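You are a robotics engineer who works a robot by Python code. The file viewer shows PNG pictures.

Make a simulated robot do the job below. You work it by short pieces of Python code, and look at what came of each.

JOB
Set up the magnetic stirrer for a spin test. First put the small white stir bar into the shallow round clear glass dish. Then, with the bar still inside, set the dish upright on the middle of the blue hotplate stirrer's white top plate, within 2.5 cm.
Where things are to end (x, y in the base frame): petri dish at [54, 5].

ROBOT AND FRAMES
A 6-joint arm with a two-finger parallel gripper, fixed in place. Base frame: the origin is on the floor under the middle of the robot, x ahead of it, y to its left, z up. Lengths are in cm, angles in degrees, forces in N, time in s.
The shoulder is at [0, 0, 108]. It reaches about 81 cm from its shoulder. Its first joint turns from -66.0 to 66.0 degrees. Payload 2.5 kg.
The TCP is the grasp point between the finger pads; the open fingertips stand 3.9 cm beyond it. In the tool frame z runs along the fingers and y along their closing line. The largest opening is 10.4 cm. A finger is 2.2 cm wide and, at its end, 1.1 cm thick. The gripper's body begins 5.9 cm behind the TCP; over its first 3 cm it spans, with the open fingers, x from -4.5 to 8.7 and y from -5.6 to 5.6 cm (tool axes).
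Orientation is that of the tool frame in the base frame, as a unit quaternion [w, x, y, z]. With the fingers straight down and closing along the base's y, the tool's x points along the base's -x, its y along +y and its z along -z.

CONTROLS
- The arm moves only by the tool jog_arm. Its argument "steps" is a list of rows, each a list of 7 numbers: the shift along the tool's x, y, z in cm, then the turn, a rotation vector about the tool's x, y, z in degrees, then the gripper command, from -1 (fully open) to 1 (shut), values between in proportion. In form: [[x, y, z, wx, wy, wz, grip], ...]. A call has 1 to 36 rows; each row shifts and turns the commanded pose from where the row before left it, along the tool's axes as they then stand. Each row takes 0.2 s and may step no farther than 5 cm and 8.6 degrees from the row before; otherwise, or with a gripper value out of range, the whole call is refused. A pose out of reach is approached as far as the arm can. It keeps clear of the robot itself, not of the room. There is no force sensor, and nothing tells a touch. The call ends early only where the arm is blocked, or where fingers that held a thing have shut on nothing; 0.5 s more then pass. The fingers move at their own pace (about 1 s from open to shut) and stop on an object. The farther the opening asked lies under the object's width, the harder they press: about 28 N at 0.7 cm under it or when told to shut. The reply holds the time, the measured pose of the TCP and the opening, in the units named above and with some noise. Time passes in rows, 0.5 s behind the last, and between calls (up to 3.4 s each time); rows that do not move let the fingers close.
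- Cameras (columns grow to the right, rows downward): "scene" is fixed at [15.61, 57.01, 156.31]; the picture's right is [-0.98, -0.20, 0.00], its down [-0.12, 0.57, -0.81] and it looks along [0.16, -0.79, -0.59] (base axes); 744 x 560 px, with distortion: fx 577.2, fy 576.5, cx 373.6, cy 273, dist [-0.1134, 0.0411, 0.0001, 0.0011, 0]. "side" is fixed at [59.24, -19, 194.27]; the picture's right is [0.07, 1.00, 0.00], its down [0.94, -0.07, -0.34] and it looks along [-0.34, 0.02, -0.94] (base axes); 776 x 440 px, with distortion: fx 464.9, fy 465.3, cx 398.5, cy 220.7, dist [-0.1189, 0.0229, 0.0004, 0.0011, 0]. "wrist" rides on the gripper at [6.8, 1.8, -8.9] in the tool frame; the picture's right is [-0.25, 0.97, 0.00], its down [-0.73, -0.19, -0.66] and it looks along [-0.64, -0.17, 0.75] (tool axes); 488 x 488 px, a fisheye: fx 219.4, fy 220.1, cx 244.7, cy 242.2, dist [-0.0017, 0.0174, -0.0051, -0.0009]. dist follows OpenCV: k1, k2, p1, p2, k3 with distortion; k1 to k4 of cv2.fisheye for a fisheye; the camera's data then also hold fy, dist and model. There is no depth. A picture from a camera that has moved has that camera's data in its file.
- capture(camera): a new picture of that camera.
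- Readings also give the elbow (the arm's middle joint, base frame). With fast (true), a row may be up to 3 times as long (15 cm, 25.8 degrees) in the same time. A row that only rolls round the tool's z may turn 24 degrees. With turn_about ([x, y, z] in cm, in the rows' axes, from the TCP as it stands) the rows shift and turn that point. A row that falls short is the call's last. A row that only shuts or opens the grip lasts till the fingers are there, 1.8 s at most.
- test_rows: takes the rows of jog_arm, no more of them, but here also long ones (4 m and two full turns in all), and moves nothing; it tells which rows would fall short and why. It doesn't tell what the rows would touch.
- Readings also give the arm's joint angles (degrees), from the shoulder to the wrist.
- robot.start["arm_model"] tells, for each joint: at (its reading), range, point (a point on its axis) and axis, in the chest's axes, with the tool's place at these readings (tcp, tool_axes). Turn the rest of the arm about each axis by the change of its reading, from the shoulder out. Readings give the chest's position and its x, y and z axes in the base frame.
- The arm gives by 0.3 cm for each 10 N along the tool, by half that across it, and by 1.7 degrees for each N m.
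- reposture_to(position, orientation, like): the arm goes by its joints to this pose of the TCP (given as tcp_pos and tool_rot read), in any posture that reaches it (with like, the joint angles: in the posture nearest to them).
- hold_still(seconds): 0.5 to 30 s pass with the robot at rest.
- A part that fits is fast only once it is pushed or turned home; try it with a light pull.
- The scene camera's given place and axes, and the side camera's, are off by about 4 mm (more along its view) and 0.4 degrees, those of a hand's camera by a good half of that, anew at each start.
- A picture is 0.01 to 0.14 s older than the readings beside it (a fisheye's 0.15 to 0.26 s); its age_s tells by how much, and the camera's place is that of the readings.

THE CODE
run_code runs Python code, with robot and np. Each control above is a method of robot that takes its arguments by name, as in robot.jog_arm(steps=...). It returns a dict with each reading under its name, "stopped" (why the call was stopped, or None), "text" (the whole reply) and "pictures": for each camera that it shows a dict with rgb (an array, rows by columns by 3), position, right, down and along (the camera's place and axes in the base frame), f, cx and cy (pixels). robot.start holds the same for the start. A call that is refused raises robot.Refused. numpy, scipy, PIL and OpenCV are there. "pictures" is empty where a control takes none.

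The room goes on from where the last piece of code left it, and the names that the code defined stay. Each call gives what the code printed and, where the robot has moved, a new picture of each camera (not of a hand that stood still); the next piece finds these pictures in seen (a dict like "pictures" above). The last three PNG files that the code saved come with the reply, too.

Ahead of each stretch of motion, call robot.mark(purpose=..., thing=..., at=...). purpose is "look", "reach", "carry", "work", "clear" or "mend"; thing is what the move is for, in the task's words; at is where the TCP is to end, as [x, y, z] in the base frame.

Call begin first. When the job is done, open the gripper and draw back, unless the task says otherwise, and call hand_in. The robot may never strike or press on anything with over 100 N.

Request:
begin()

```text
The code runs in /workdir/runs/start0.
clock: 0.0
tcp_pos: [28.37, 6.82, 127.3]
tool_rot: [0.0, 0.0, 1.0, 0.0]
width: 10.4
joint angles: [-13.5, 0.3, 0.0, 80.2, -43.0, 123.5, -29.5]
elbow: [3.02, 0.48, 140.79]
chest position: [0.02, 0.06, 107.88]
chest axes: [[1.0, 0.0, 0.0], [0.0, 1.0, 0.0], [0.0, 0.0, 1.0]]
at 0 s; pictures: scene, wrist, side
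```

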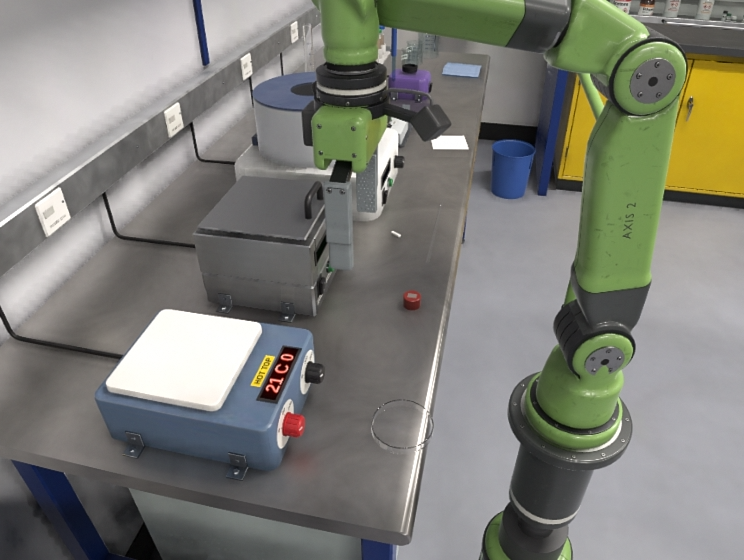

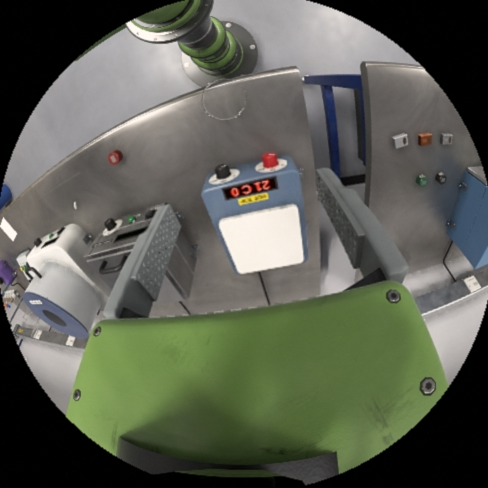

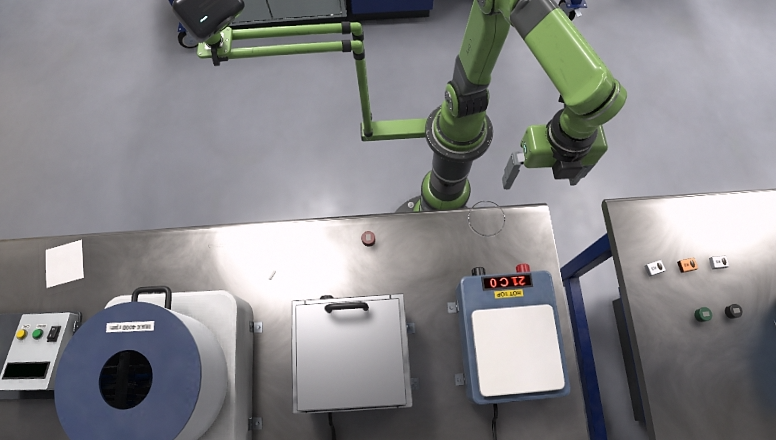

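```python
import cv2, numpy as np
from PIL import Image
S=robot.start
print({k:v for k,v in S.items() if k!='pictures'})
P=S['pictures']
for k,v in P.items(): print(k,{a:b for a,b in v.items() if a!='rgb'})
def crop(p,u,v,r,name,sc=8):
    im=p['rgb']; u0=max(0,int(u-r)); v0=max(0,int(v-r))
    c=im[v0:int(v+r),u0:int(u+r)]
    c=cv2.resize(c,None,fx=sc,fy=sc,interpolation=cv2.INTER_CUBIC)
    if name: Image.fromarray(c).save(name)
    print(name,'origin',u0,v0,'scale',sc)
    return c
a=crop(P['scene'],402,424,50,'a.png')
a=crop(P['side'],486,218,40,'b.png',10)
a=np.hstack([crop(P['scene'],396,234,20,None,12),crop(P['side'],272,275,20,None,12)]);Image.fromarray(a).save('c.png')
```

```text
{'stopped': None, 'text': 'clock: 0.0\ntcp_pos: [28.37, 6.82, 127.3]\ntool_rot: [0.0, 0.0, 1.0, 0.0]\nwidth: 10.4\njoint angles: [-13.5, 0.3, 0.0, 80.2, -43.0, 123.5, -29.5]\nelbow: [3.02, 0.48, 140.79]\nchest position: [0.02, 0.06, 107.88]\nchest axes: [[1.0, 0.0, 0.0], [0.0, 1.0, 0.0], [0.0, 0.0, 1.0]]', 'clock': 0.0, 'tcp_pos': [28.37, 6.82, 127.3], 'tool_rot': [0.0, 0.0, 1.0, 0.0], 'width': 10.4, 'joint angles': [-13.5, 0.3, 0.0, 80.2, -43.0, 123.5, -29.5], 'elbow': [3.02, 0.48, 140.79], 'chest position': [0.02, 0.06, 107.88], 'chest axes': [[1.0, 0.0, 0.0], [0.0, 1.0, 0.0], [0.0, 0.0, 1.0]], 'arm_model': {'at': [-13.53, 0.35, 0.0, 80.19, -42.98, 123.55, -29.45], 'range': [[-64.0, 64.0], [-84.0, 118.0], [0.0, 0.0], [2.0, 147.0], [-164.0, 164.0], [-164.0, 164.0], [-172.0, 172.0]], 'point': [[0.0, 0.0, -11.5], [0.0, 0.0, 0.0], [0.06, 0.01, 9.9], [2.86, 0.69, 32.98], [10.7, 2.57, 37.1], [28.31, 6.81, 40.12], [28.31, 6.81, 33.72]], 'axis': [[0.0, 0.0, -1.0], [-0.2339, 0.9723, 0.0], [0.0, 0.0, 0.0], [-0.2339, 0.9723, 0.0], [0.959, 0.2307, 0.1644], [0.4259, 0.754, -0.5001], [0.0002, 0.0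, -1.0]], 'slides': [False, False, False, False, False, False, False], 'tcp': [28.32, 6.81, 19.27], 'tool_axes': [[-1.0, 0.0, -0.0002], [0.0, 1.0, 0.0], [0.0002, 0.0, -1.0]]}}
scene {'position': array([ 15.61,  57.01, 156.31]), 'right': array([-0.9795, -0.2016,  0.    ]), 'down': array([-0.1183,  0.5746, -0.8098]), 'along': array([ 0.1633, -0.7932, -0.5867]), 'f': 577.2, 'cx': 373.6, 'cy': 273.0, 'fy': 576.5, 'dist': array([-1.134e-01,  4.110e-02,  1.000e-04,  1.100e-03,  0.000e+00]), 'model': 'radial', 'age_s': 0.093}
wrist {'position': array([ 21.41,   8.56, 136.18]), 'right': array([ 0.2533,  0.9674, -0.0014]), 'down': array([ 0.7291, -0.19  ,  0.6575]), 'along': array([ 0.6358, -0.1675, -0.7534]), 'f': 219.4, 'cx': 244.7, 'cy': 242.2, 'fy': 220.1, 'dist': array([-0.0017,  0.0174, -0.0051, -0.0009]), 'model': 'fisheye', 'age_s': 0.177}
side {'position': array([ 59.24, -19.  , 194.27]), 'right': array([0.0705, 0.9975, 0.    ]), 'down': array([ 0.9374, -0.0662, -0.342 ]), 'along': array([-0.3411,  0.0241, -0.9397]), 'f': 464.9, 'cx': 398.5, 'cy': 220.7, 'fy': 465.3, 'dist': array([-0.1189,  0.0229,  0.0004,  0.0011,  0.    ]), 'model': 'radial', 'age_s': 0.101}
a.png origin 352 374 scale 8
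b.png origin 446 178 scale 10
None origin 376 214 scale 12
None origin 252 255 scale 12
at 0 s; pictures: a.png, b.png, c.png
```

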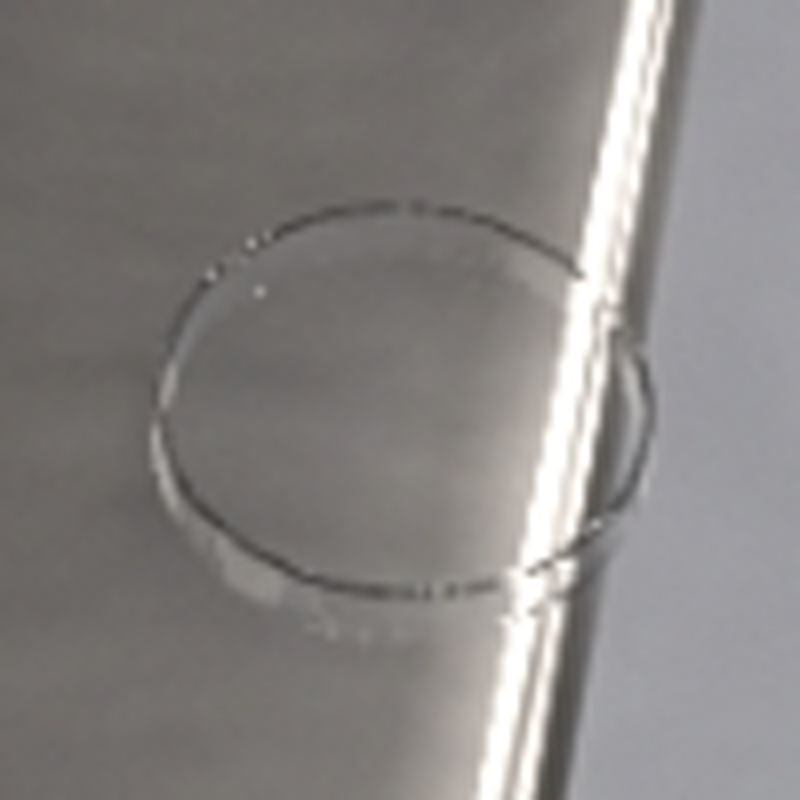

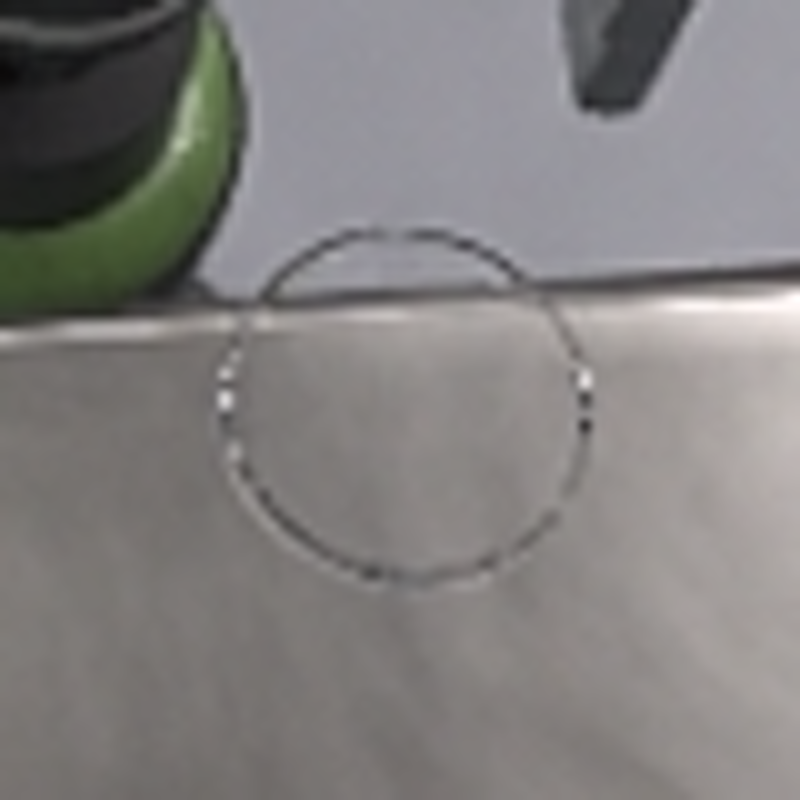

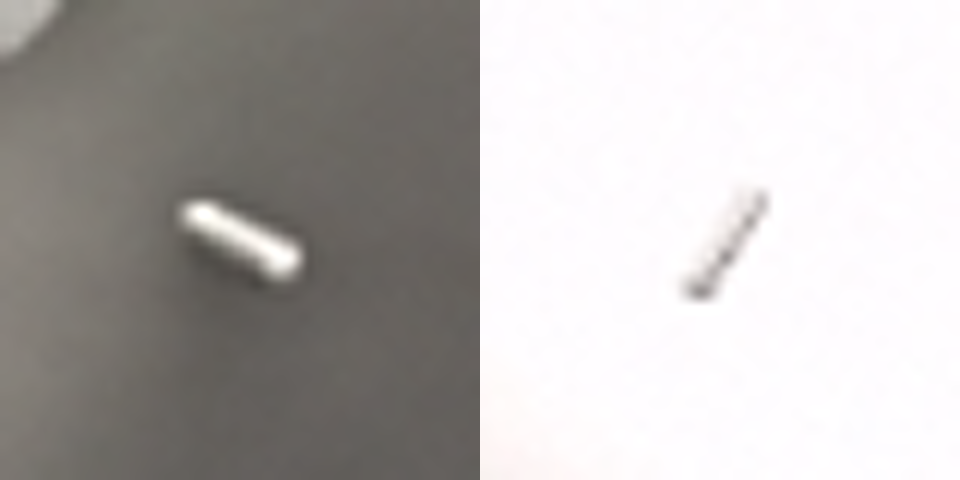

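```python
from scipy.spatial.transform import Rotation as Rot
from scipy.optimize import least_squares
def KR(p):
    K=np.array([[p['f'],0,p['cx']],[0,p['fy'],p['cy']],[0,0,1.]])
    R=np.array([p['right'],p['down'],p['along']],float)
    return K,R
def ray(p,u,v):
    K,R=KR(p); pt=np.array([[[u,v]]],float)
    if p['model']=='fisheye':
        x=(u-p['cx'])/p['f']; y=(v-p['cy'])/p['fy']; td=np.hypot(x,y); t=td; k=p['dist']
        for i in range(30): t=td/(1+k[0]*t**2+k[1]*t**4+k[2]*t**6+k[3]*t**8)
        d=np.array([np.sin(t)*x/td,np.sin(t)*y/td,np.cos(t)])
    else:
        n=cv2.undistortPointsIter(pt,K,np.array(p['dist'],float),None,None,(3,100,1e-10))[0,0]; d=np.array([n[0],n[1],1])
    d=R.T@d
    return np.array(p['position'],float),d/np.linalg.norm(d)
def proj(p,X):
    K,R=KR(p); X=np.atleast_2d(np.array(X,float)); c=(X-p['position'])@R.T
    if p['model']=='fisheye':
        r=np.hypot(c[:,0],c[:,1]); t=np.arctan2(r,c[:,2]); k=p['dist']
        td=t*(1+k[0]*t**2+k[1]*t**4+k[2]*t**6+k[3]*t**8)
        return np.c_[p['cx']+p['f']*td*c[:,0]/r,p['cy']+p['fy']*td*c[:,1]/r]
    return cv2.projectPoints(c,np.zeros(3),np.zeros(3),K,np.array(p['dist'],float))[0][:,0]
def onz(p,u,v,z):
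    o,d=ray(p,u,v); return o+d*(z-o[2])/d[2]
def tri(obs):
    A=np.zeros((3,3));b=np.zeros(3);rs=[ray(*o) for o in obs]
    for o,d in rs:
        M=np.eye(3)-np.outer(d,d);A+=M;b+=M@o
    X=np.linalg.solve(A,b)
    return X,[round(float(np.linalg.norm(np.cross(X-o,d))),2) for o,d in rs]
np.set_printoptions(precision=2,suppress=True)
sc,sd,wr=P['scene'],P['side'],P['wrist']
def px(o,s,x,y): return o[0]+(x+.5)/s-.5,o[1]+(y+.5)/s-.5
print('bar',tri([(sc,*px((376,214),12,242,238)),(sd,*px((252,255),12,722-480,243))]))
print('bar e1',tri([(sc,*px((376,214),12,197,213)),(sd,*px((252,255),12,697-480,285))]))
print('bar e2',tri([(sc,*px((376,214),12,287,261)),(sd,*px((252,255),12,752-480,198))]))
print('dish',tri([(sc,*px((352,374),8,406,400)),(sd,*px((446,178),10,406,405))]))
print('red',tri([(sc,412,296),(sd,368,237.5)]))
a=np.hstack([crop(wr,224,100,35,None,10),crop(wr,76,205,35,None,10)]);Image.fromarray(a).save('a.png')
a=crop(sc,210,390,130,'b.png',4)
a=crop(sd,515,335,90,'c.png',5)
```

```text
bar (array([ 32.44, -46.51,  90.72]), [0.36, 0.36])
bar e1 (array([ 33.3 , -46.92,  90.89]), [0.33, 0.33])
bar e2 (array([ 31.55, -45.95,  90.68]), [0.38, 0.38])
dish (array([22.53,  4.3 , 91.5 ]), [0.21, 0.21])
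red (array([ 25.53, -23.8 ,  92.3 ]), [0.31, 0.31])
None origin 189 65 scale 10
None origin 41 170 scale 10
b.png origin 80 260 scale 4
c.png origin 425 245 scale 5
at 0 s; pictures: a.png, b.png, c.png
```

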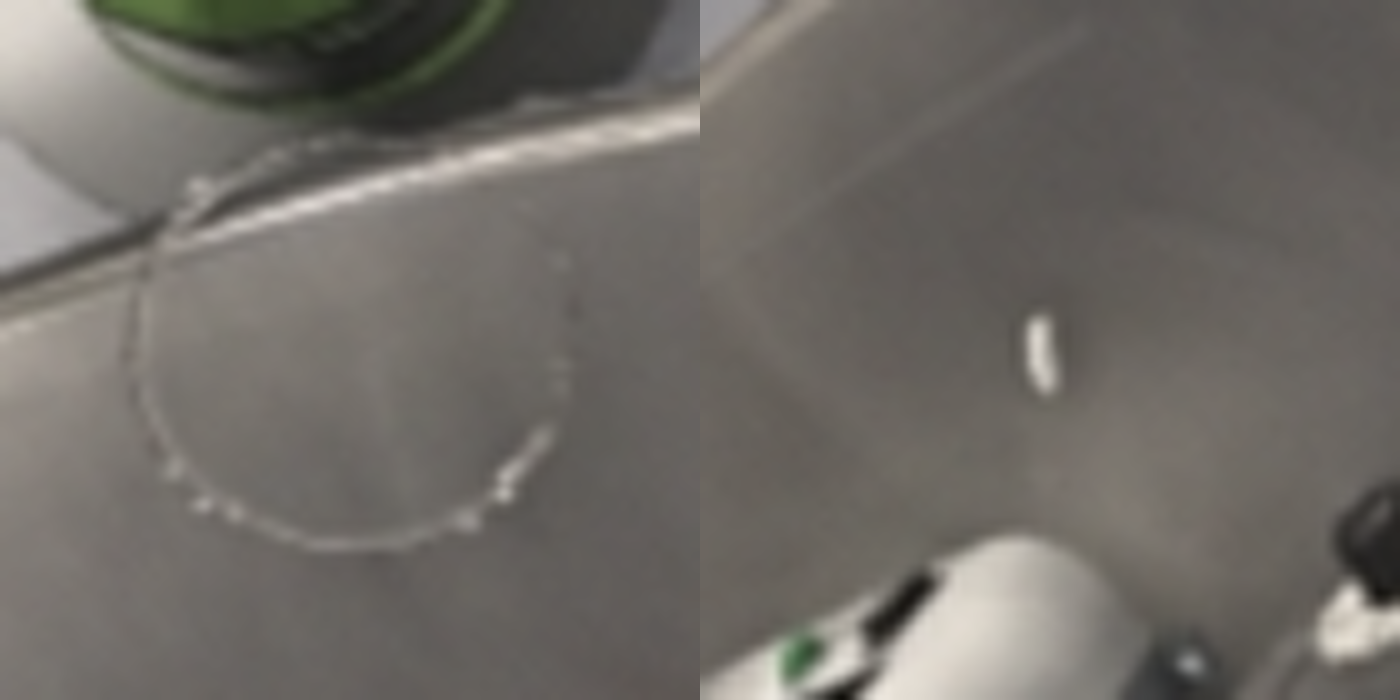

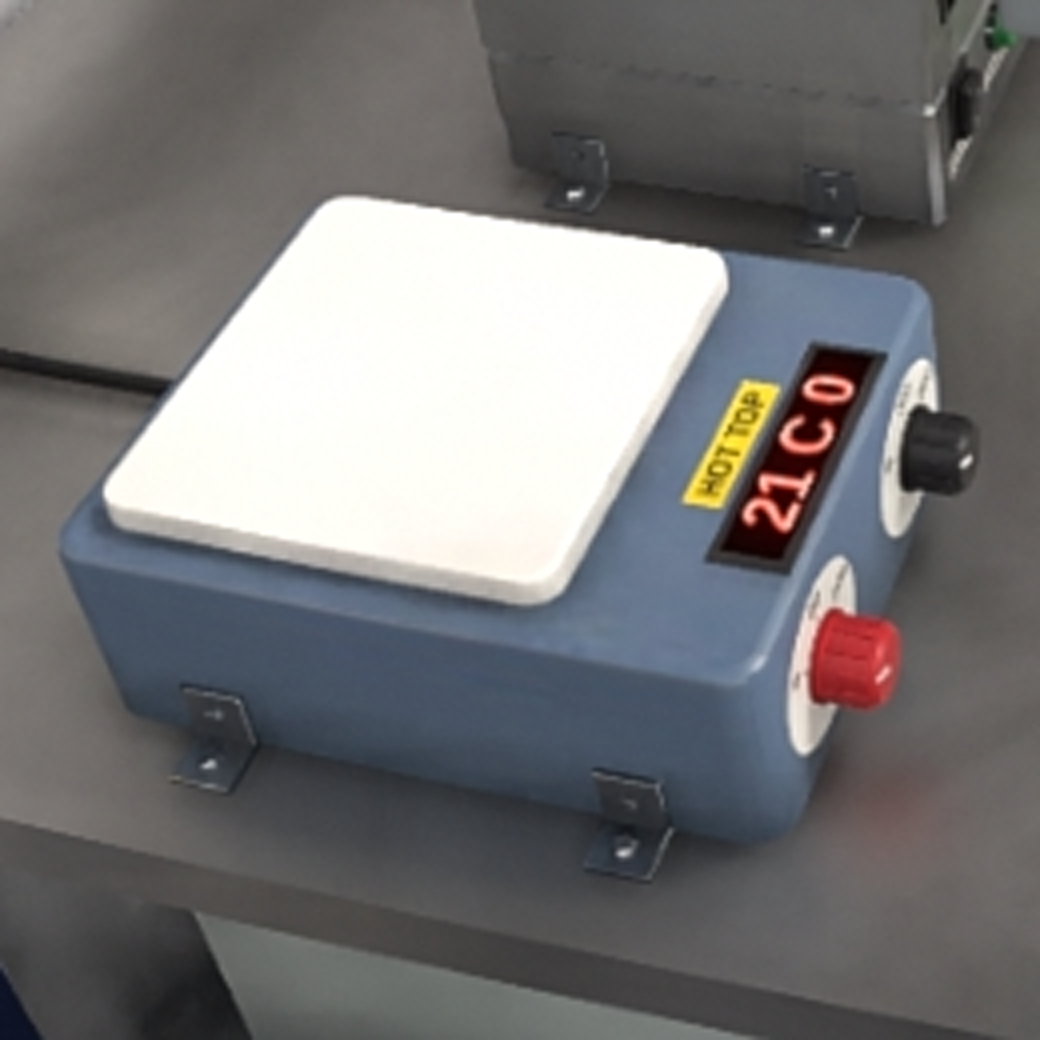

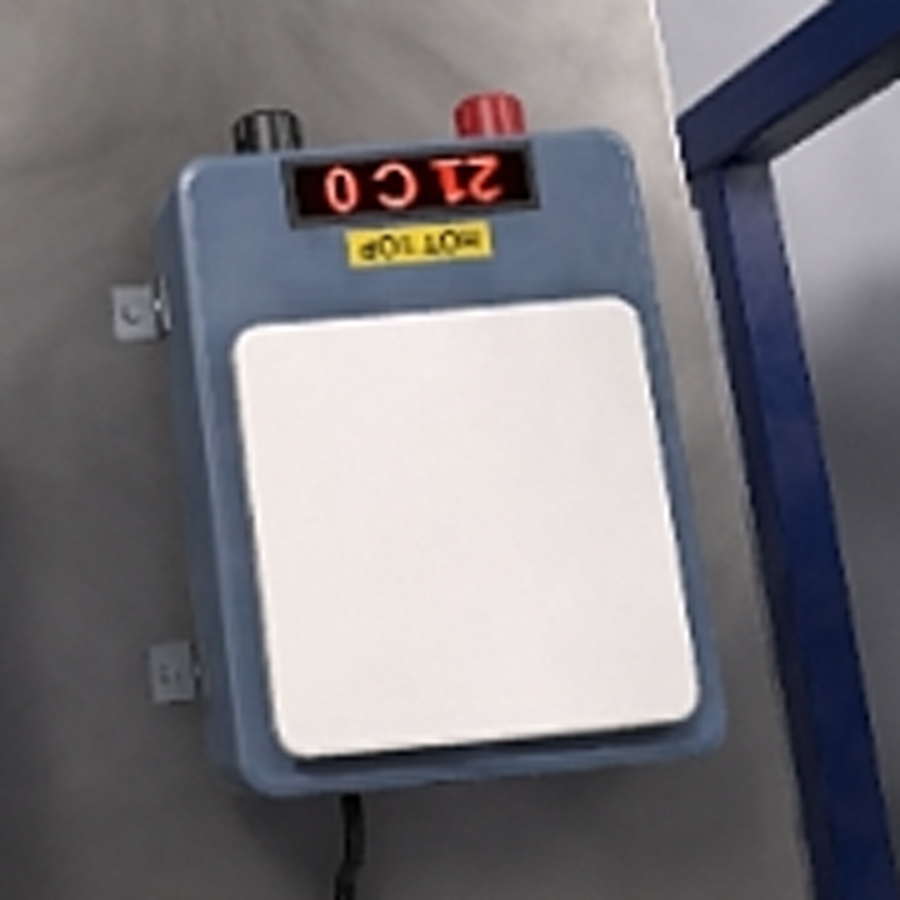

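```python
a=crop(wr,260,220,80,'a.png',6)
a=crop(sc,345,205,80,'b.png',6)
a=crop(sd,550,155,60,'c.png',8)
```

```text
a.png origin 180 140 scale 6
b.png origin 265 125 scale 6
c.png origin 490 95 scale 8
at 0 s; pictures: a.png, b.png, c.png
```

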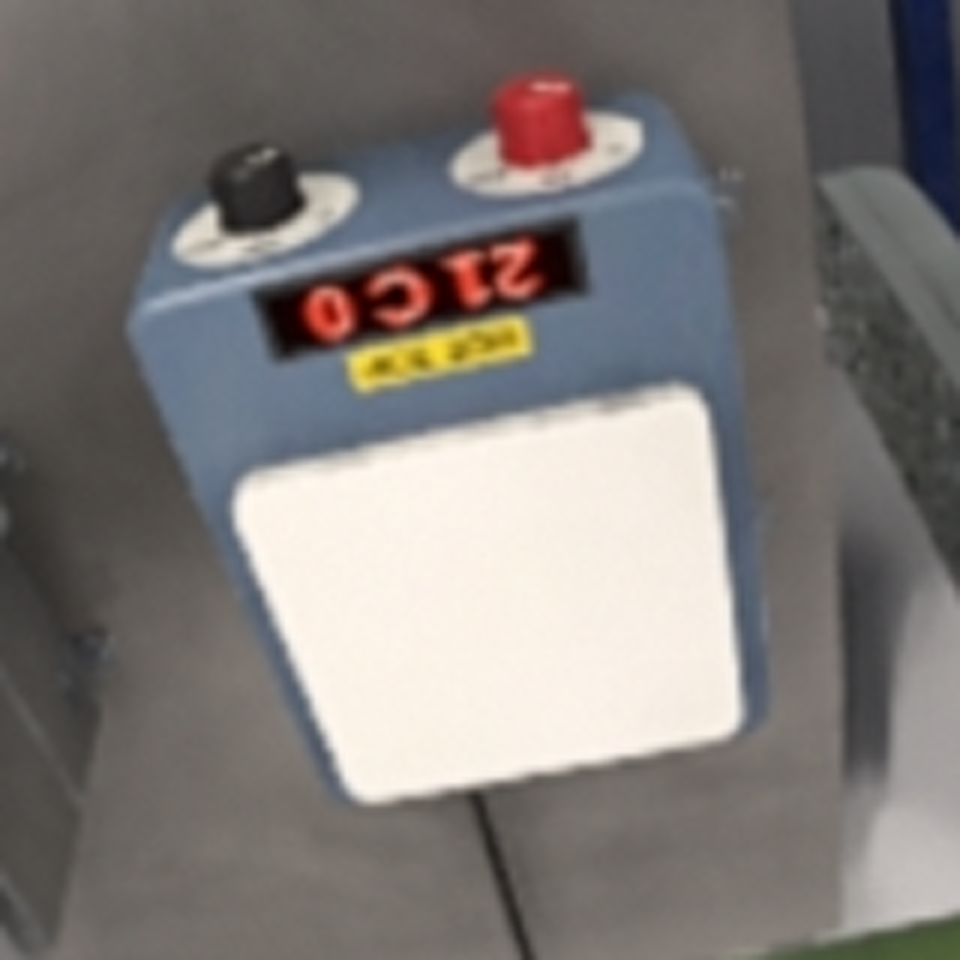

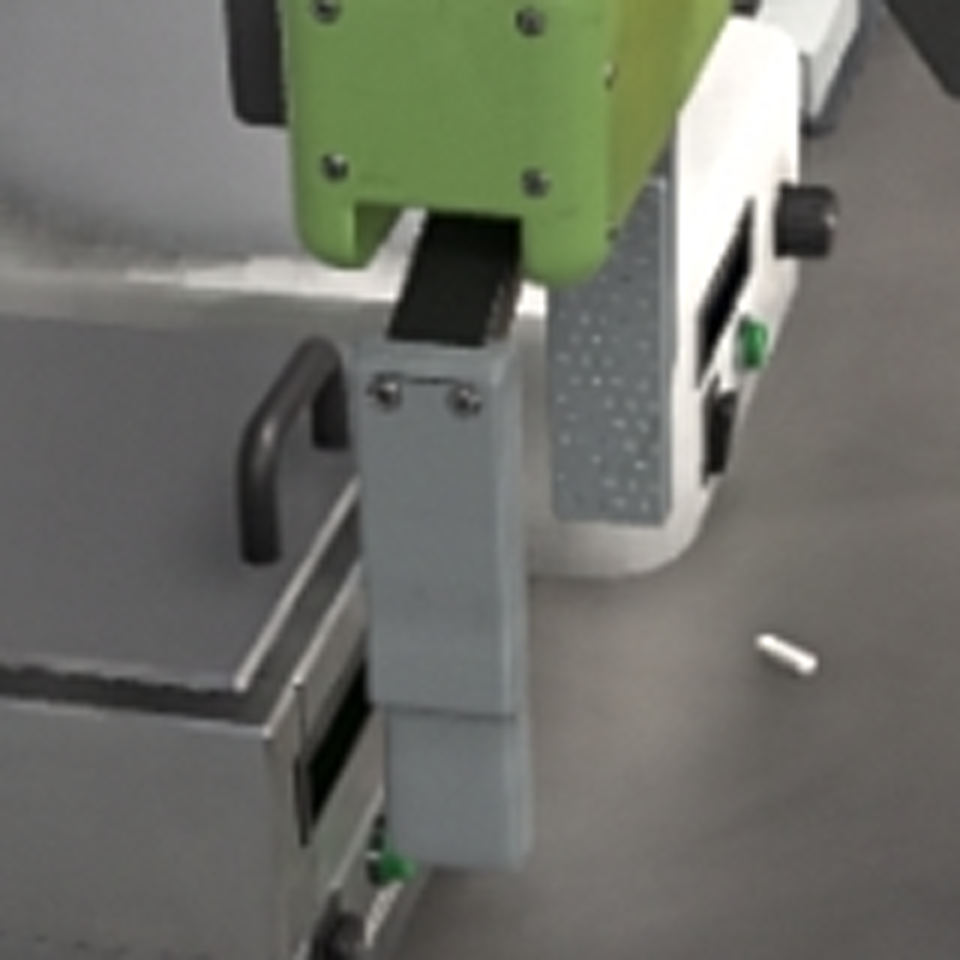

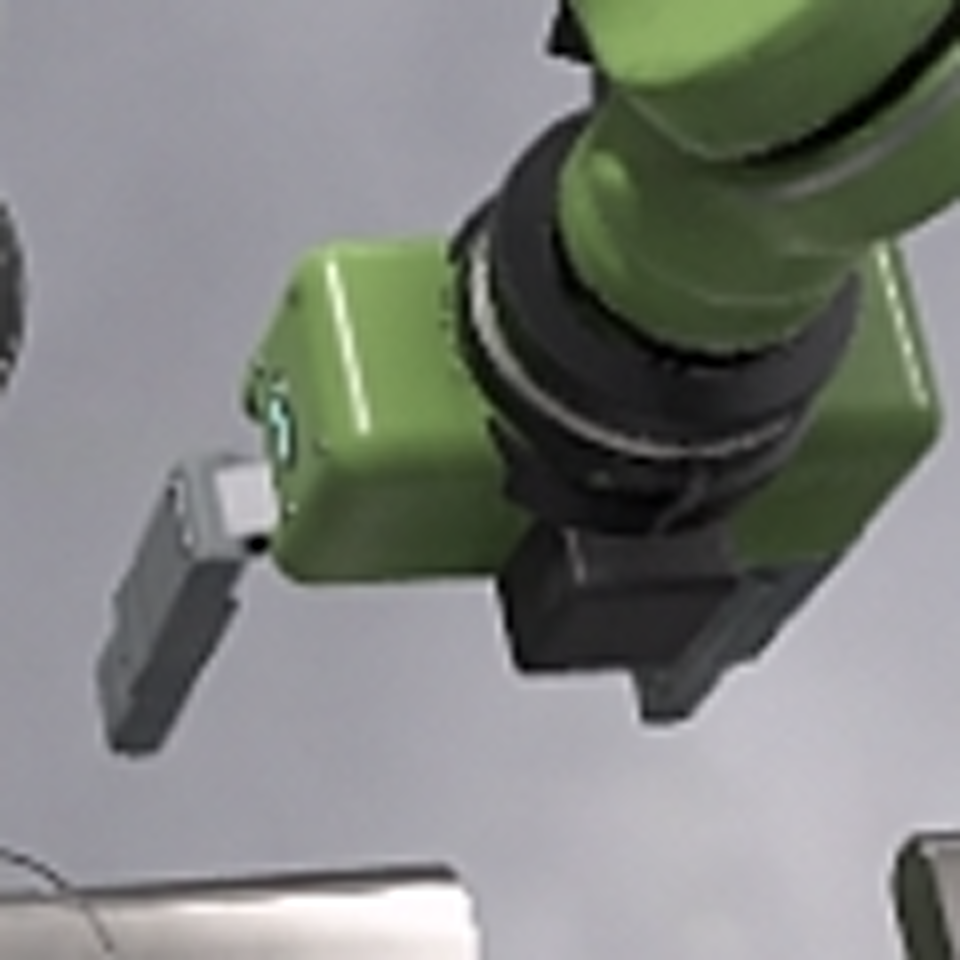

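```python
SC=lambda x,y:('scene',)+px((80,260),4,x,y)
SD=lambda x,y:('side',)+px((425,245),5,x,y)
WR=lambda x,y:('w0',)+px((180,140),6,x,y)
feat={
'l1':[SC(780,385),SD(348,232),WR(347,352)],
'l2':[SC(719,507),SD(490,222),WR(528,316)],
'l3':[SC(682,502),SD(494,257),WR(534,354)],
'l4':[SC(745,380),SD(351,267),WR(357,393)],
'd1':[SC(888,353),SD(282,160),WR(250,290)],
'd2':[SC(786,573),SD(534,141),WR(580,217)],
'd3':[SC(704,560),SD(542,209),WR(588,293)],
'd4':[SC(812,342),SD(291,230),WR(277,363)],
'bar':[('scene',)+px((376,214),12,242,238),('side',)+px((252,255),12,720-480,240),('w0',)+px((41,170),10,1043-700,355)],
'dish':[('scene',)+px((352,374),8,406,394),('side',)+px((446,178),10,406,404),('w0',)+px((189,65),10,354,343)],
}
pics={'scene':sc,'side':sd,'w0':wr}
for k,v in feat.items(): print(k,tri([(pics[c],u,w) for c,u,w in v]))
t=np.array(S['tcp_pos'])
for n,d in [('in-',[0,-5.2,-3.9]),('out-',[0,-6.3,-3.9]),('in+',[0,5.2,-3.9]),('out+',[0,6.3,-3.9])]:
    X=np.array([t+d+[1.1,0,0],t+d-[1.1,0,0]])
    print(n,((proj(sc,X)-[265,125]+.5)*6-.5).ravel(),((proj(sd,X)-[490,95]+.5)*8-.5).ravel(),proj(wr,X).ravel())
a=np.hstack([crop(wr,160,230,45,None,8),crop(wr,335,195,45,None,8)]);Image.fromarray(a).save('a.png')
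```

```text
l1 (array([41.45,  2.  , 99.04]), [0.18, 0.24, 0.2])
l2 (array([41.54,  7.98, 99.06]), [0.21, 0.27, 0.27])
l3 (array([42.97,  7.92, 98.95]), [0.28, 0.31, 0.31])
l4 (array([42.91,  1.92, 99.02]), [0.3, 0.25, 0.27])
d1 (array([38.26, -0.34, 99.16]), [0.29, 0.17, 0.25])
d2 (array([38.35, 10.31, 99.22]), [0.26, 0.29, 0.38])
d3 (array([41.21, 10.17, 98.99]), [0.21, 0.36, 0.43])
d4 (array([41.16, -0.35, 99.06]), [0.28, 0.24, 0.2])
bar (array([ 32.65, -46.36,  90.85]), [0.57, 0.1, 0.47])
dish (array([22.8 ,  4.15, 91.74]), [0.45, 0.16, 0.47])
in- [526.96 531.12 640.63 542.83] [155.   768.25 138.94 672.91] [182.39 225.98 169.9  201.72]
out- [540.21 503.02 652.44 514.42] [103.41 771.47  87.83 675.99] [169.91 229.1  156.94 205.69]
in+ [381.83 839.78 511.05 855.24] [634.32 738.82 613.91 644.9 ] [323.51 195.65 321.25 166.38]
out+ [364.04 877.74 495.13 893.71] [684.02 735.82 663.17 642.06] [338.27 192.98 337.18 163.81]
None origin 115 185 scale 8
None origin 290 150 scale 8
at 0 s; pictures: a.png
```

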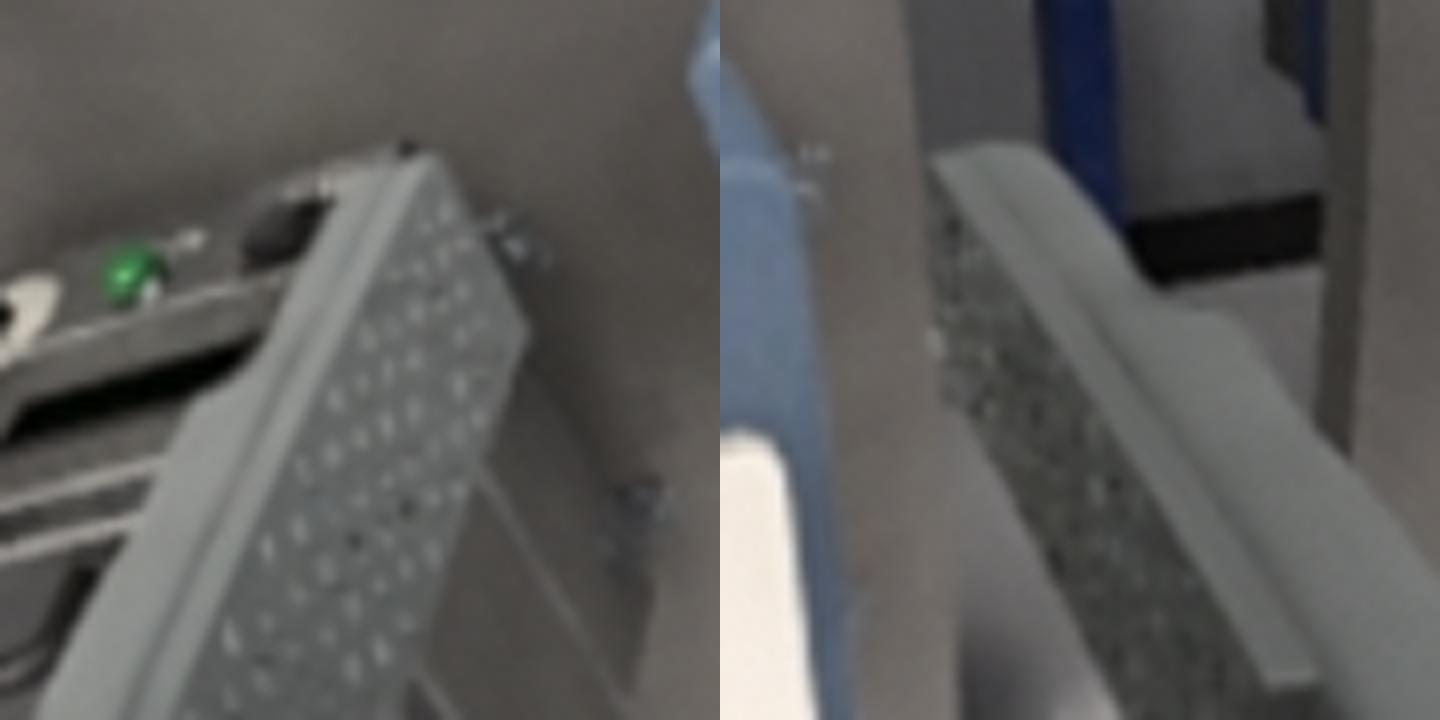

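```python
def Rq(q): return Rot.from_quat([q[1],q[2],q[3],q[0]])
poses={'w0':(np.array(S['tcp_pos']),Rq(S['tool_rot']).as_matrix())}
known=[]  # (X, cam,u,v,sigma)
T=lambda dx,dy:t+[dx,dy,-3.9]
known+=[(T(-1.1,-5.2),'w0',169.0,203.7,1.),(T(1.1,-5.2),'w0',180.8,225.2,1.),(T(-1.1,5.2),'w0',315.9,169.3,1.),(T(1.1,5.2),'w0',317.7,198.9,1.5)]
known+=[(T(1.1,-5.2),'scene',*px((265,125),6,551,519),1.),(T(-1.1,-5.2),'scene',*px((265,125),6,668,527),1.)]
known+=[(T(1.1,-5.2),'side',*px((490,95),8,160,754),1.),(T(1.1,5.2),'side',*px((490,95),8,640,724),1.)]
def adj(name,x):
    p=dict(pics[name]); 
    i={'sc':0,'si':1}.get(name[:2],2); dp=x[6*i:6*i+3]; dr=x[6*i+3:6*i+6]
    K,R=KR(p)
    p['position']=np.array(p['position'])+R.T@dp
    R2=Rot.from_rotvec(np.radians(dr)).as_matrix()@R
    p['right'],p['down'],p['along']=R2
    return p
def BA():
    ks=list(feat)
    x0=np.r_[np.zeros(18),np.concatenate([tri([(pics[c],u,w) for c,u,w in feat[k]])[0] for k in ks])]
    sig=np.array([.3,.3,.5,.3,.3,.3]*2+[.18,.18,.3,.2,.2,.2])
    def f(x):
        A={n:adj(n,x) for n in pics}; r=[x[:18]/sig]
        for i,k in enumerate(ks):
            for c,u,v in feat[k]: r.append((proj(A[c],x[18+3*i:21+3*i])[0]-[u,v])/.5)
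        for X,c,u,v,s in known: r.append((proj(A[c],X)[0]-[u,v])/s)
        return np.concatenate(r)
    s=least_squares(f,x0); C=np.sqrt(np.diag(np.linalg.inv(s.jac.T@s.jac)))
    print('cost',s.cost,len(s.fun)-len(x0)); print(s.x[:18].reshape(3,6)); print('known res',s.fun[-2*len(known):])
    out={}
    for i,k in enumerate(ks): out[k]=s.x[18+3*i:21+3*i]; print(k,out[k],C[18+3*i:21+3*i])
    return s.x[:18],out
cx_,pts=BA()
A={n:adj(n,cx_) for n in pics}
zr=pts['dish'][2]
def circ(X):
    s=least_squares(lambda c:np.hypot(X[:,0]-c[0],X[:,1]-c[1])-c[2],[X[:,0].mean(),X[:,1].mean(),4]); return s.x,np.abs(s.fun).max()
print(circ(np.array([onz(A['scene'],*px((352,374),8,*q),zr) for q in [(400,205),(160,410),(652,415),(420,594),(230,545),(550,257),(190,315),(620,508),(300,222)]])))
print(circ(np.array([onz(A['side'],*px((446,178),10,*q),zr) for q in [(400,233),(226,400),(587,410),(410,577),(290,525),(510,268),(280,282),(545,523)]])))
print(circ(np.array([onz(A['w0'],*px((189,65),10,*q),zr) for q in [(135,340),(350,545),(572,310),(340,138),(232,512),(542,437),(160,238)]])))
zb=pts['bar'][2]
for c,o,s_,a,b in [('scene',(376,214),12,(182,206),(302,268)),('side',(252,255),12,(692-480,297),(757-480,186)),('w0',(41,170),10,(348,395),(338,315))]:
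    e1=onz(A[c],*px(o,s_,*a),zb);e2=onz(A[c],*px(o,s_,*b),zb);d=e1-e2;print(c,e1,e2,np.linalg.norm(d),np.degrees(np.arctan2(d[1],d[0])))
# plate corners
for a,b in [((735,250),(230,327)),((548,592),(636,292)),((93,503),(703,716)),((332,193),(280,762))]:
    print('plate',tri([(A['scene'],*SC(*a)[1:]),(A['side'],*SD(*b)[1:])]))
print('edge',[onz(A['side'],u,v,90) for u,v in [(446,211),(526,206),(300,220)]])
print('bath top',tri([(A['scene'],310,246),(A['side'],404,294)]))
print('bath corner',onz(A['side'],292,299,105),'centrifuge',onz(A['side'],240,291,100),onz(A['side'],252,300,90))
```

```text
cost 11.220544153140162 46
[[-0.13  0.17  0.31  0.05  0.31  0.04]
 [-0.01  0.11  0.09  0.12  0.12 -0.1 ]
 [ 0.2  -0.01 -0.5  -0.04 -0.13  0.  ]]
known res [ 0.08 -0.39  0.41  1.55 -0.45 -0.39  0.19 -1.12  0.13 -0.28 -0.33  0.34
  0.51 -0.11  0.54 -0.14]
l1 [41.81  2.01 98.54] [0.13 0.11 0.22]
l2 [41.86  8.06 98.6 ] [0.13 0.1  0.22]
l3 [43.29  7.99 98.48] [0.13 0.1  0.22]
l4 [43.26  1.93 98.49] [0.13 0.11 0.22]
d1 [38.58 -0.36 98.61] [0.11 0.11 0.22]
d2 [38.64 10.41 98.74] [0.12 0.1  0.22]
d3 [41.54 10.27 98.51] [0.13 0.1  0.22]
d4 [41.5  -0.37 98.54] [0.12 0.11 0.22]
bar [ 32.95 -46.7   90.37] [0.17 0.37 0.36]
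dish [22.95  4.17 91.25] [0.11 0.11 0.28]
(array([22.93,  4.19,  4.35]), np.float64(0.1375579077680884))
(array([22.97,  4.18,  4.3 ]), np.float64(0.08441599742717187))
(array([22.94,  4.19,  4.23]), np.float64(0.07994390979538135))
scene [ 34.17 -47.49  90.37] [ 31.71 -45.88  90.37] 2.94571914246535 -33.32788541602384
side [ 33.99 -47.26  90.37] [ 31.89 -46.02  90.37] 2.4419572014505078 -30.450923356882292
w0 [ 34.3  -47.59  90.37] [ 31.89 -45.86  90.37] 2.9649996665557574 -35.51746519253926
plate (array([45.52, -3.55, 99.56]), [0.01, 0.01])
plate (array([45.49, 13.46, 99.52]), [0.05, 0.05])
plate (array([62.35, 13.37, 99.49]), [0.01, 0.01])
plate (array([62.48, -3.56, 99.4 ]), [0.04, 0.04])
edge [array([20.1 , -5.03, 90.  ]), array([20.2 , 14.56, 90.  ]), array([ 19.86, -40.15,  90.  ])]
bath top (array([ 42.11, -17.01, 104.93]), [0.15, 0.15])
bath corner [ 41.77 -38.72 105.  ] centrifuge [ 38.44 -50.79 100.  ] [ 38.48 -51.29  90.  ]
at 0 s; pictures: none, as the robot has not moved
```

```python
R0=Rq([0,0,1,0])
def Ry(yaw): return Rot.from_euler('z',yaw,degrees=True)*R0
G=lambda w: float(np.clip(1-2*w/10.4,-1,1))
def rows_from(p0,r0,seq):
    rows=[];p=np.array(p0,float);r=r0
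    for q,rr,w in seq:
        rows.append([*map(float,r.inv().apply(np.array(q)-p)),*map(float,(r.inv()*rr).as_rotvec(degrees=True)),G(w)]);p=np.array(q,float);r=rr
    return rows
def bez(ctrl,n=400):
    from scipy.special import comb
    c=np.array(ctrl,float);m=len(c)-1;u=np.linspace(0,1,n)[:,None]
    return sum(comb(m,i)*u**i*(1-u)**(m-i)*c[i] for i in range(m+1))
def path(ctrl,y0,y1,w0,w1,n):
    B=bez(ctrl);L=np.r_[0,np.cumsum(np.linalg.norm(np.diff(B,axis=0),axis=1))];seq=[]
    for i in range(1,n+1):
        u=i/n;s=u*u*(3-2*u)
        q=np.array([np.interp(s*L[-1],L,B[:,k]) for k in range(3)])
        seq.append((q,Ry(y0+(y1-y0)*s),w0+(w1-w0)*min(1,u*1.5)))
    return seq
def show(r): print(r['text'],'\nstopped:',r['stopped'])
p0=np.array([28.35,6.82,127.29])
seq=[([32.95,-46.7,100],Ry(-31),3),([32.95,-46.7,94],Ry(-31),3),([31,-40,103],Ry(-31),3),([22.95,4.2,100],Ry(0),3),([22.95,4.2,94],Ry(0),3),([24,4.2,106],Ry(0),3),([54,5,108],Ry(0),3),([54,5,103.5],Ry(0),3),([50,5,118],Ry(0),3)]
print(robot.test_rows(steps=rows_from(p0,R0,seq))['text'])
seq=path([p0,[30,-20,124],[32.95,-46.7,116],[32.95,-46.7,99.5]],0,-31,10.4,3.2,22)
rows1=rows_from(p0,R0,seq);print(np.array(rows1)); print(np.linalg.norm(np.array(rows1)[:,:3],axis=1).max())
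print(robot.test_rows(steps=rows1)['text'])
a=crop(sd,280,300,80,'a.png',6)
```

```text
every row is in reach
[[-0.02 -0.39  0.05  0.    0.    0.19 -0.91]
 [-0.07 -1.11  0.14  0.    0.    0.54 -0.81]
 [-0.14 -1.76  0.23  0.    0.    0.85 -0.72]
 [-0.22 -2.33  0.33  0.    0.    1.13 -0.62]
 [-0.33 -2.82  0.44  0.    0.    1.37 -0.53]
 [-0.47 -3.23  0.56  0.    0.    1.58 -0.43]
 [-0.63 -3.56  0.69  0.    0.    1.76 -0.34]
 [-0.8  -3.8   0.84  0.    0.    1.9  -0.24]
 [-0.99 -3.95  1.    0.    0.    2.   -0.15]
 [-1.17 -4.01  1.18  0.    0.    2.07 -0.06]
 [-1.33 -3.98  1.38  0.    0.    2.11  0.04]
 [-1.46 -3.85  1.59  0.    0.    2.11  0.13]
 [-1.54 -3.62  1.82  0.    0.    2.07  0.23]
 [-1.56 -3.3   2.06  0.    0.    2.    0.32]
 [-1.49 -2.87  2.3   0.    0.    1.9   0.38]
 [-1.32 -2.34  2.51  0.    0.    1.76  0.38]
 [-1.06 -1.74  2.61  0.    0.    1.58  0.38]
 [-0.73 -1.12  2.54  0.    0.    1.37  0.38]
 [-0.41 -0.59  2.25  0.    0.    1.13  0.38]
 [-0.17 -0.24  1.75  0.    0.    0.85  0.38]
 [-0.04 -0.06  1.12  0.    0.    0.54  0.38]
 [-0.   -0.    0.39  0.    0.    0.19  0.38]]
4.410678690095377
every row is in reach
a.png origin 200 220 scale 6
at 0 s; pictures: scene, wrist, side, a.png
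```

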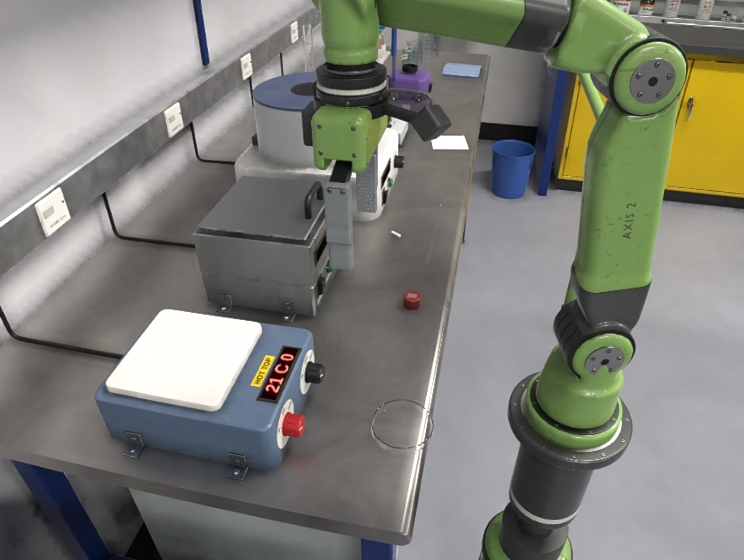

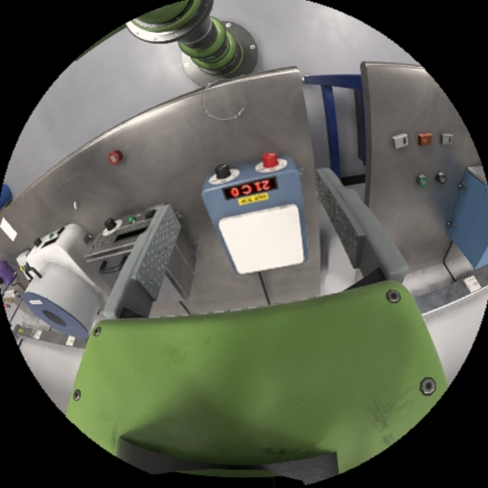

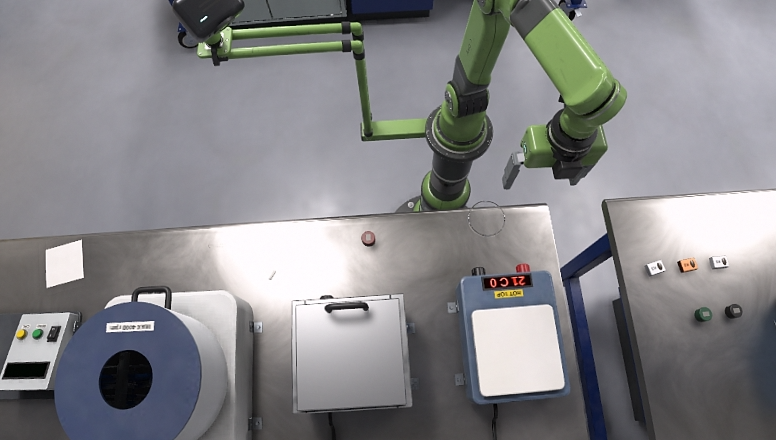

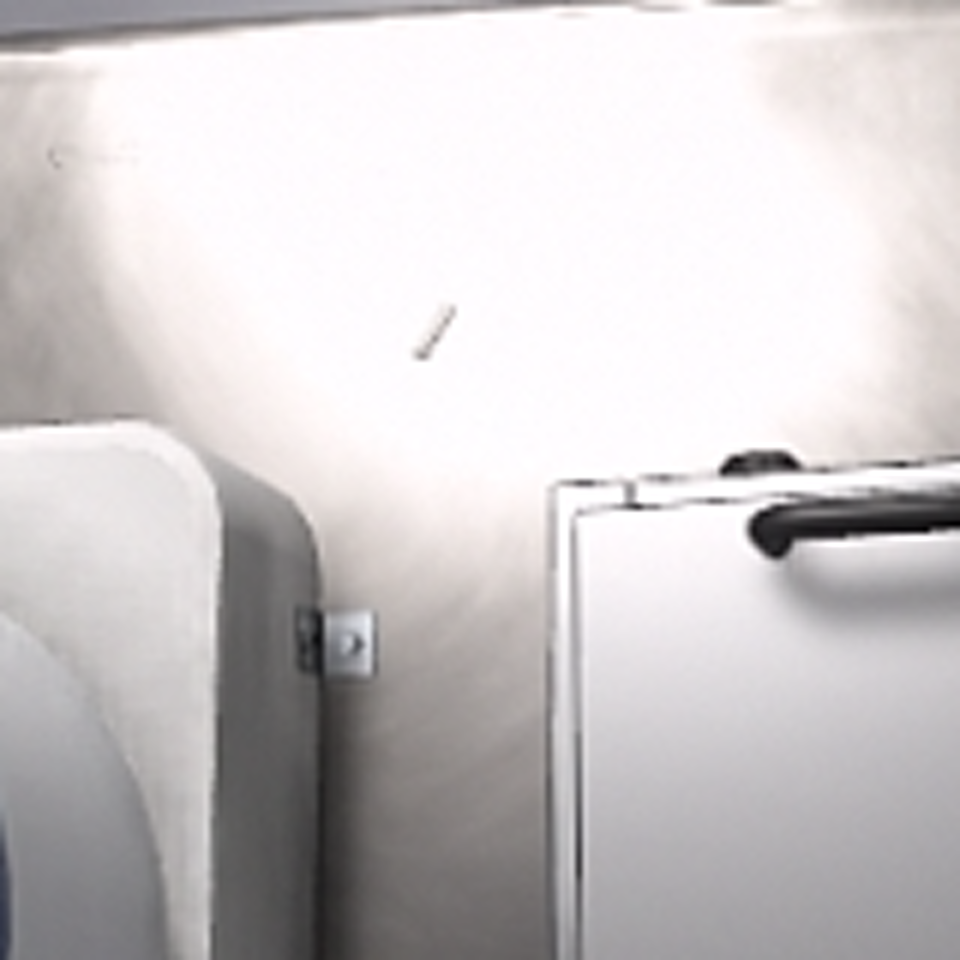

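```python
robot.mark(purpose="reach",thing="small white stir bar",at=[32.95,-46.7,94.0])
r=robot.jog_arm(steps=rows1);show(r)
cmd_p,cmd_r=np.array(seq[-1][0]),seq[-1][1]
r1=r
```

```text
clock: 4.8
tcp_pos: [33.03, -46.65, 99.47]
tool_rot: [-0.001, 0.267, 0.964, -0.001]
width: 3.15
joint angles: [54.7, 60.7, 0.0, 38.0, -29.8, 97.6, -53.5]
elbow: [17.4, -24.58, 121.73]
joints allow a turn about the tool's z of: [220.0, -120.0]
chest position: [0.02, 0.06, 107.88]
chest axes: [[1.0, 0.0, 0.0], [0.0, 1.0, 0.0], [0.0, 0.0, 1.0]] 
stopped: None
at 5 s; pictures: scene, wrist, side
```

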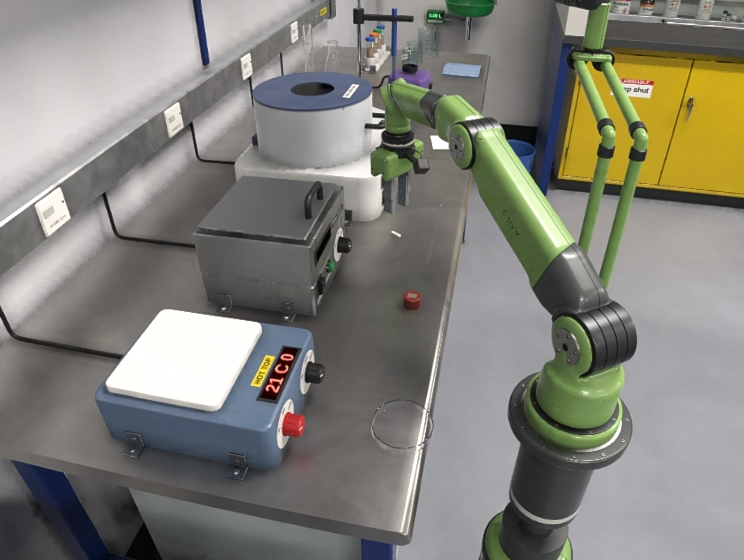

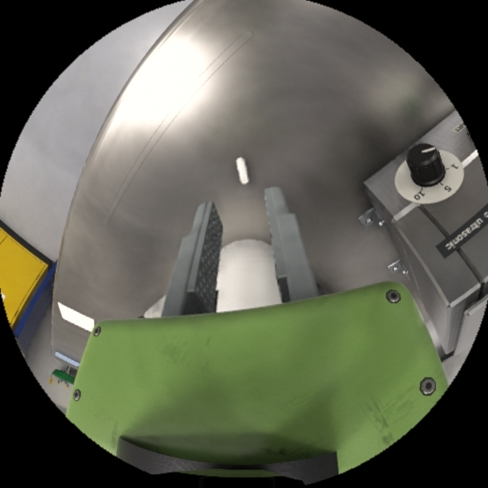

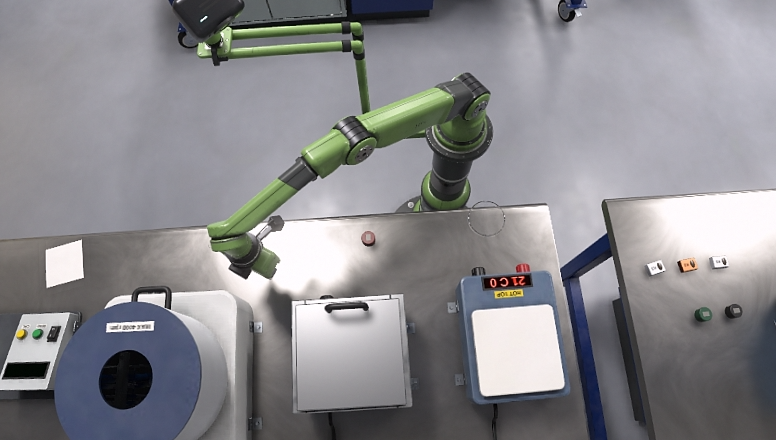

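```python
w1=seen['wrist'];sc1=seen['scene'];sd1=seen['side']
print({a:b for a,b in w1.items() if a!='rgb'})
a=crop(w1,242,190,50,'a.png',10)
a=crop(sc1,397,210,40,'b.png',12)
a=crop(w1,400,210,80,'c.png',6)
```

```text
{'position': array([ 28.14, -41.6 , 108.55]), 'right': array([ 0.71,  0.7 , -0.  ]), 'down': array([ 0.53, -0.54,  0.66]), 'along': array([ 0.46, -0.47, -0.75]), 'f': 219.4, 'cx': 244.7, 'cy': 242.2, 'fy': 220.1, 'dist': array([-0.  ,  0.02, -0.01, -0.  ]), 'model': 'fisheye', 'age_s': 0.181}
a.png origin 192 140 scale 10
b.png origin 357 170 scale 12
c.png origin 320 130 scale 6
at 5 s; pictures: a.png, b.png, c.png
```

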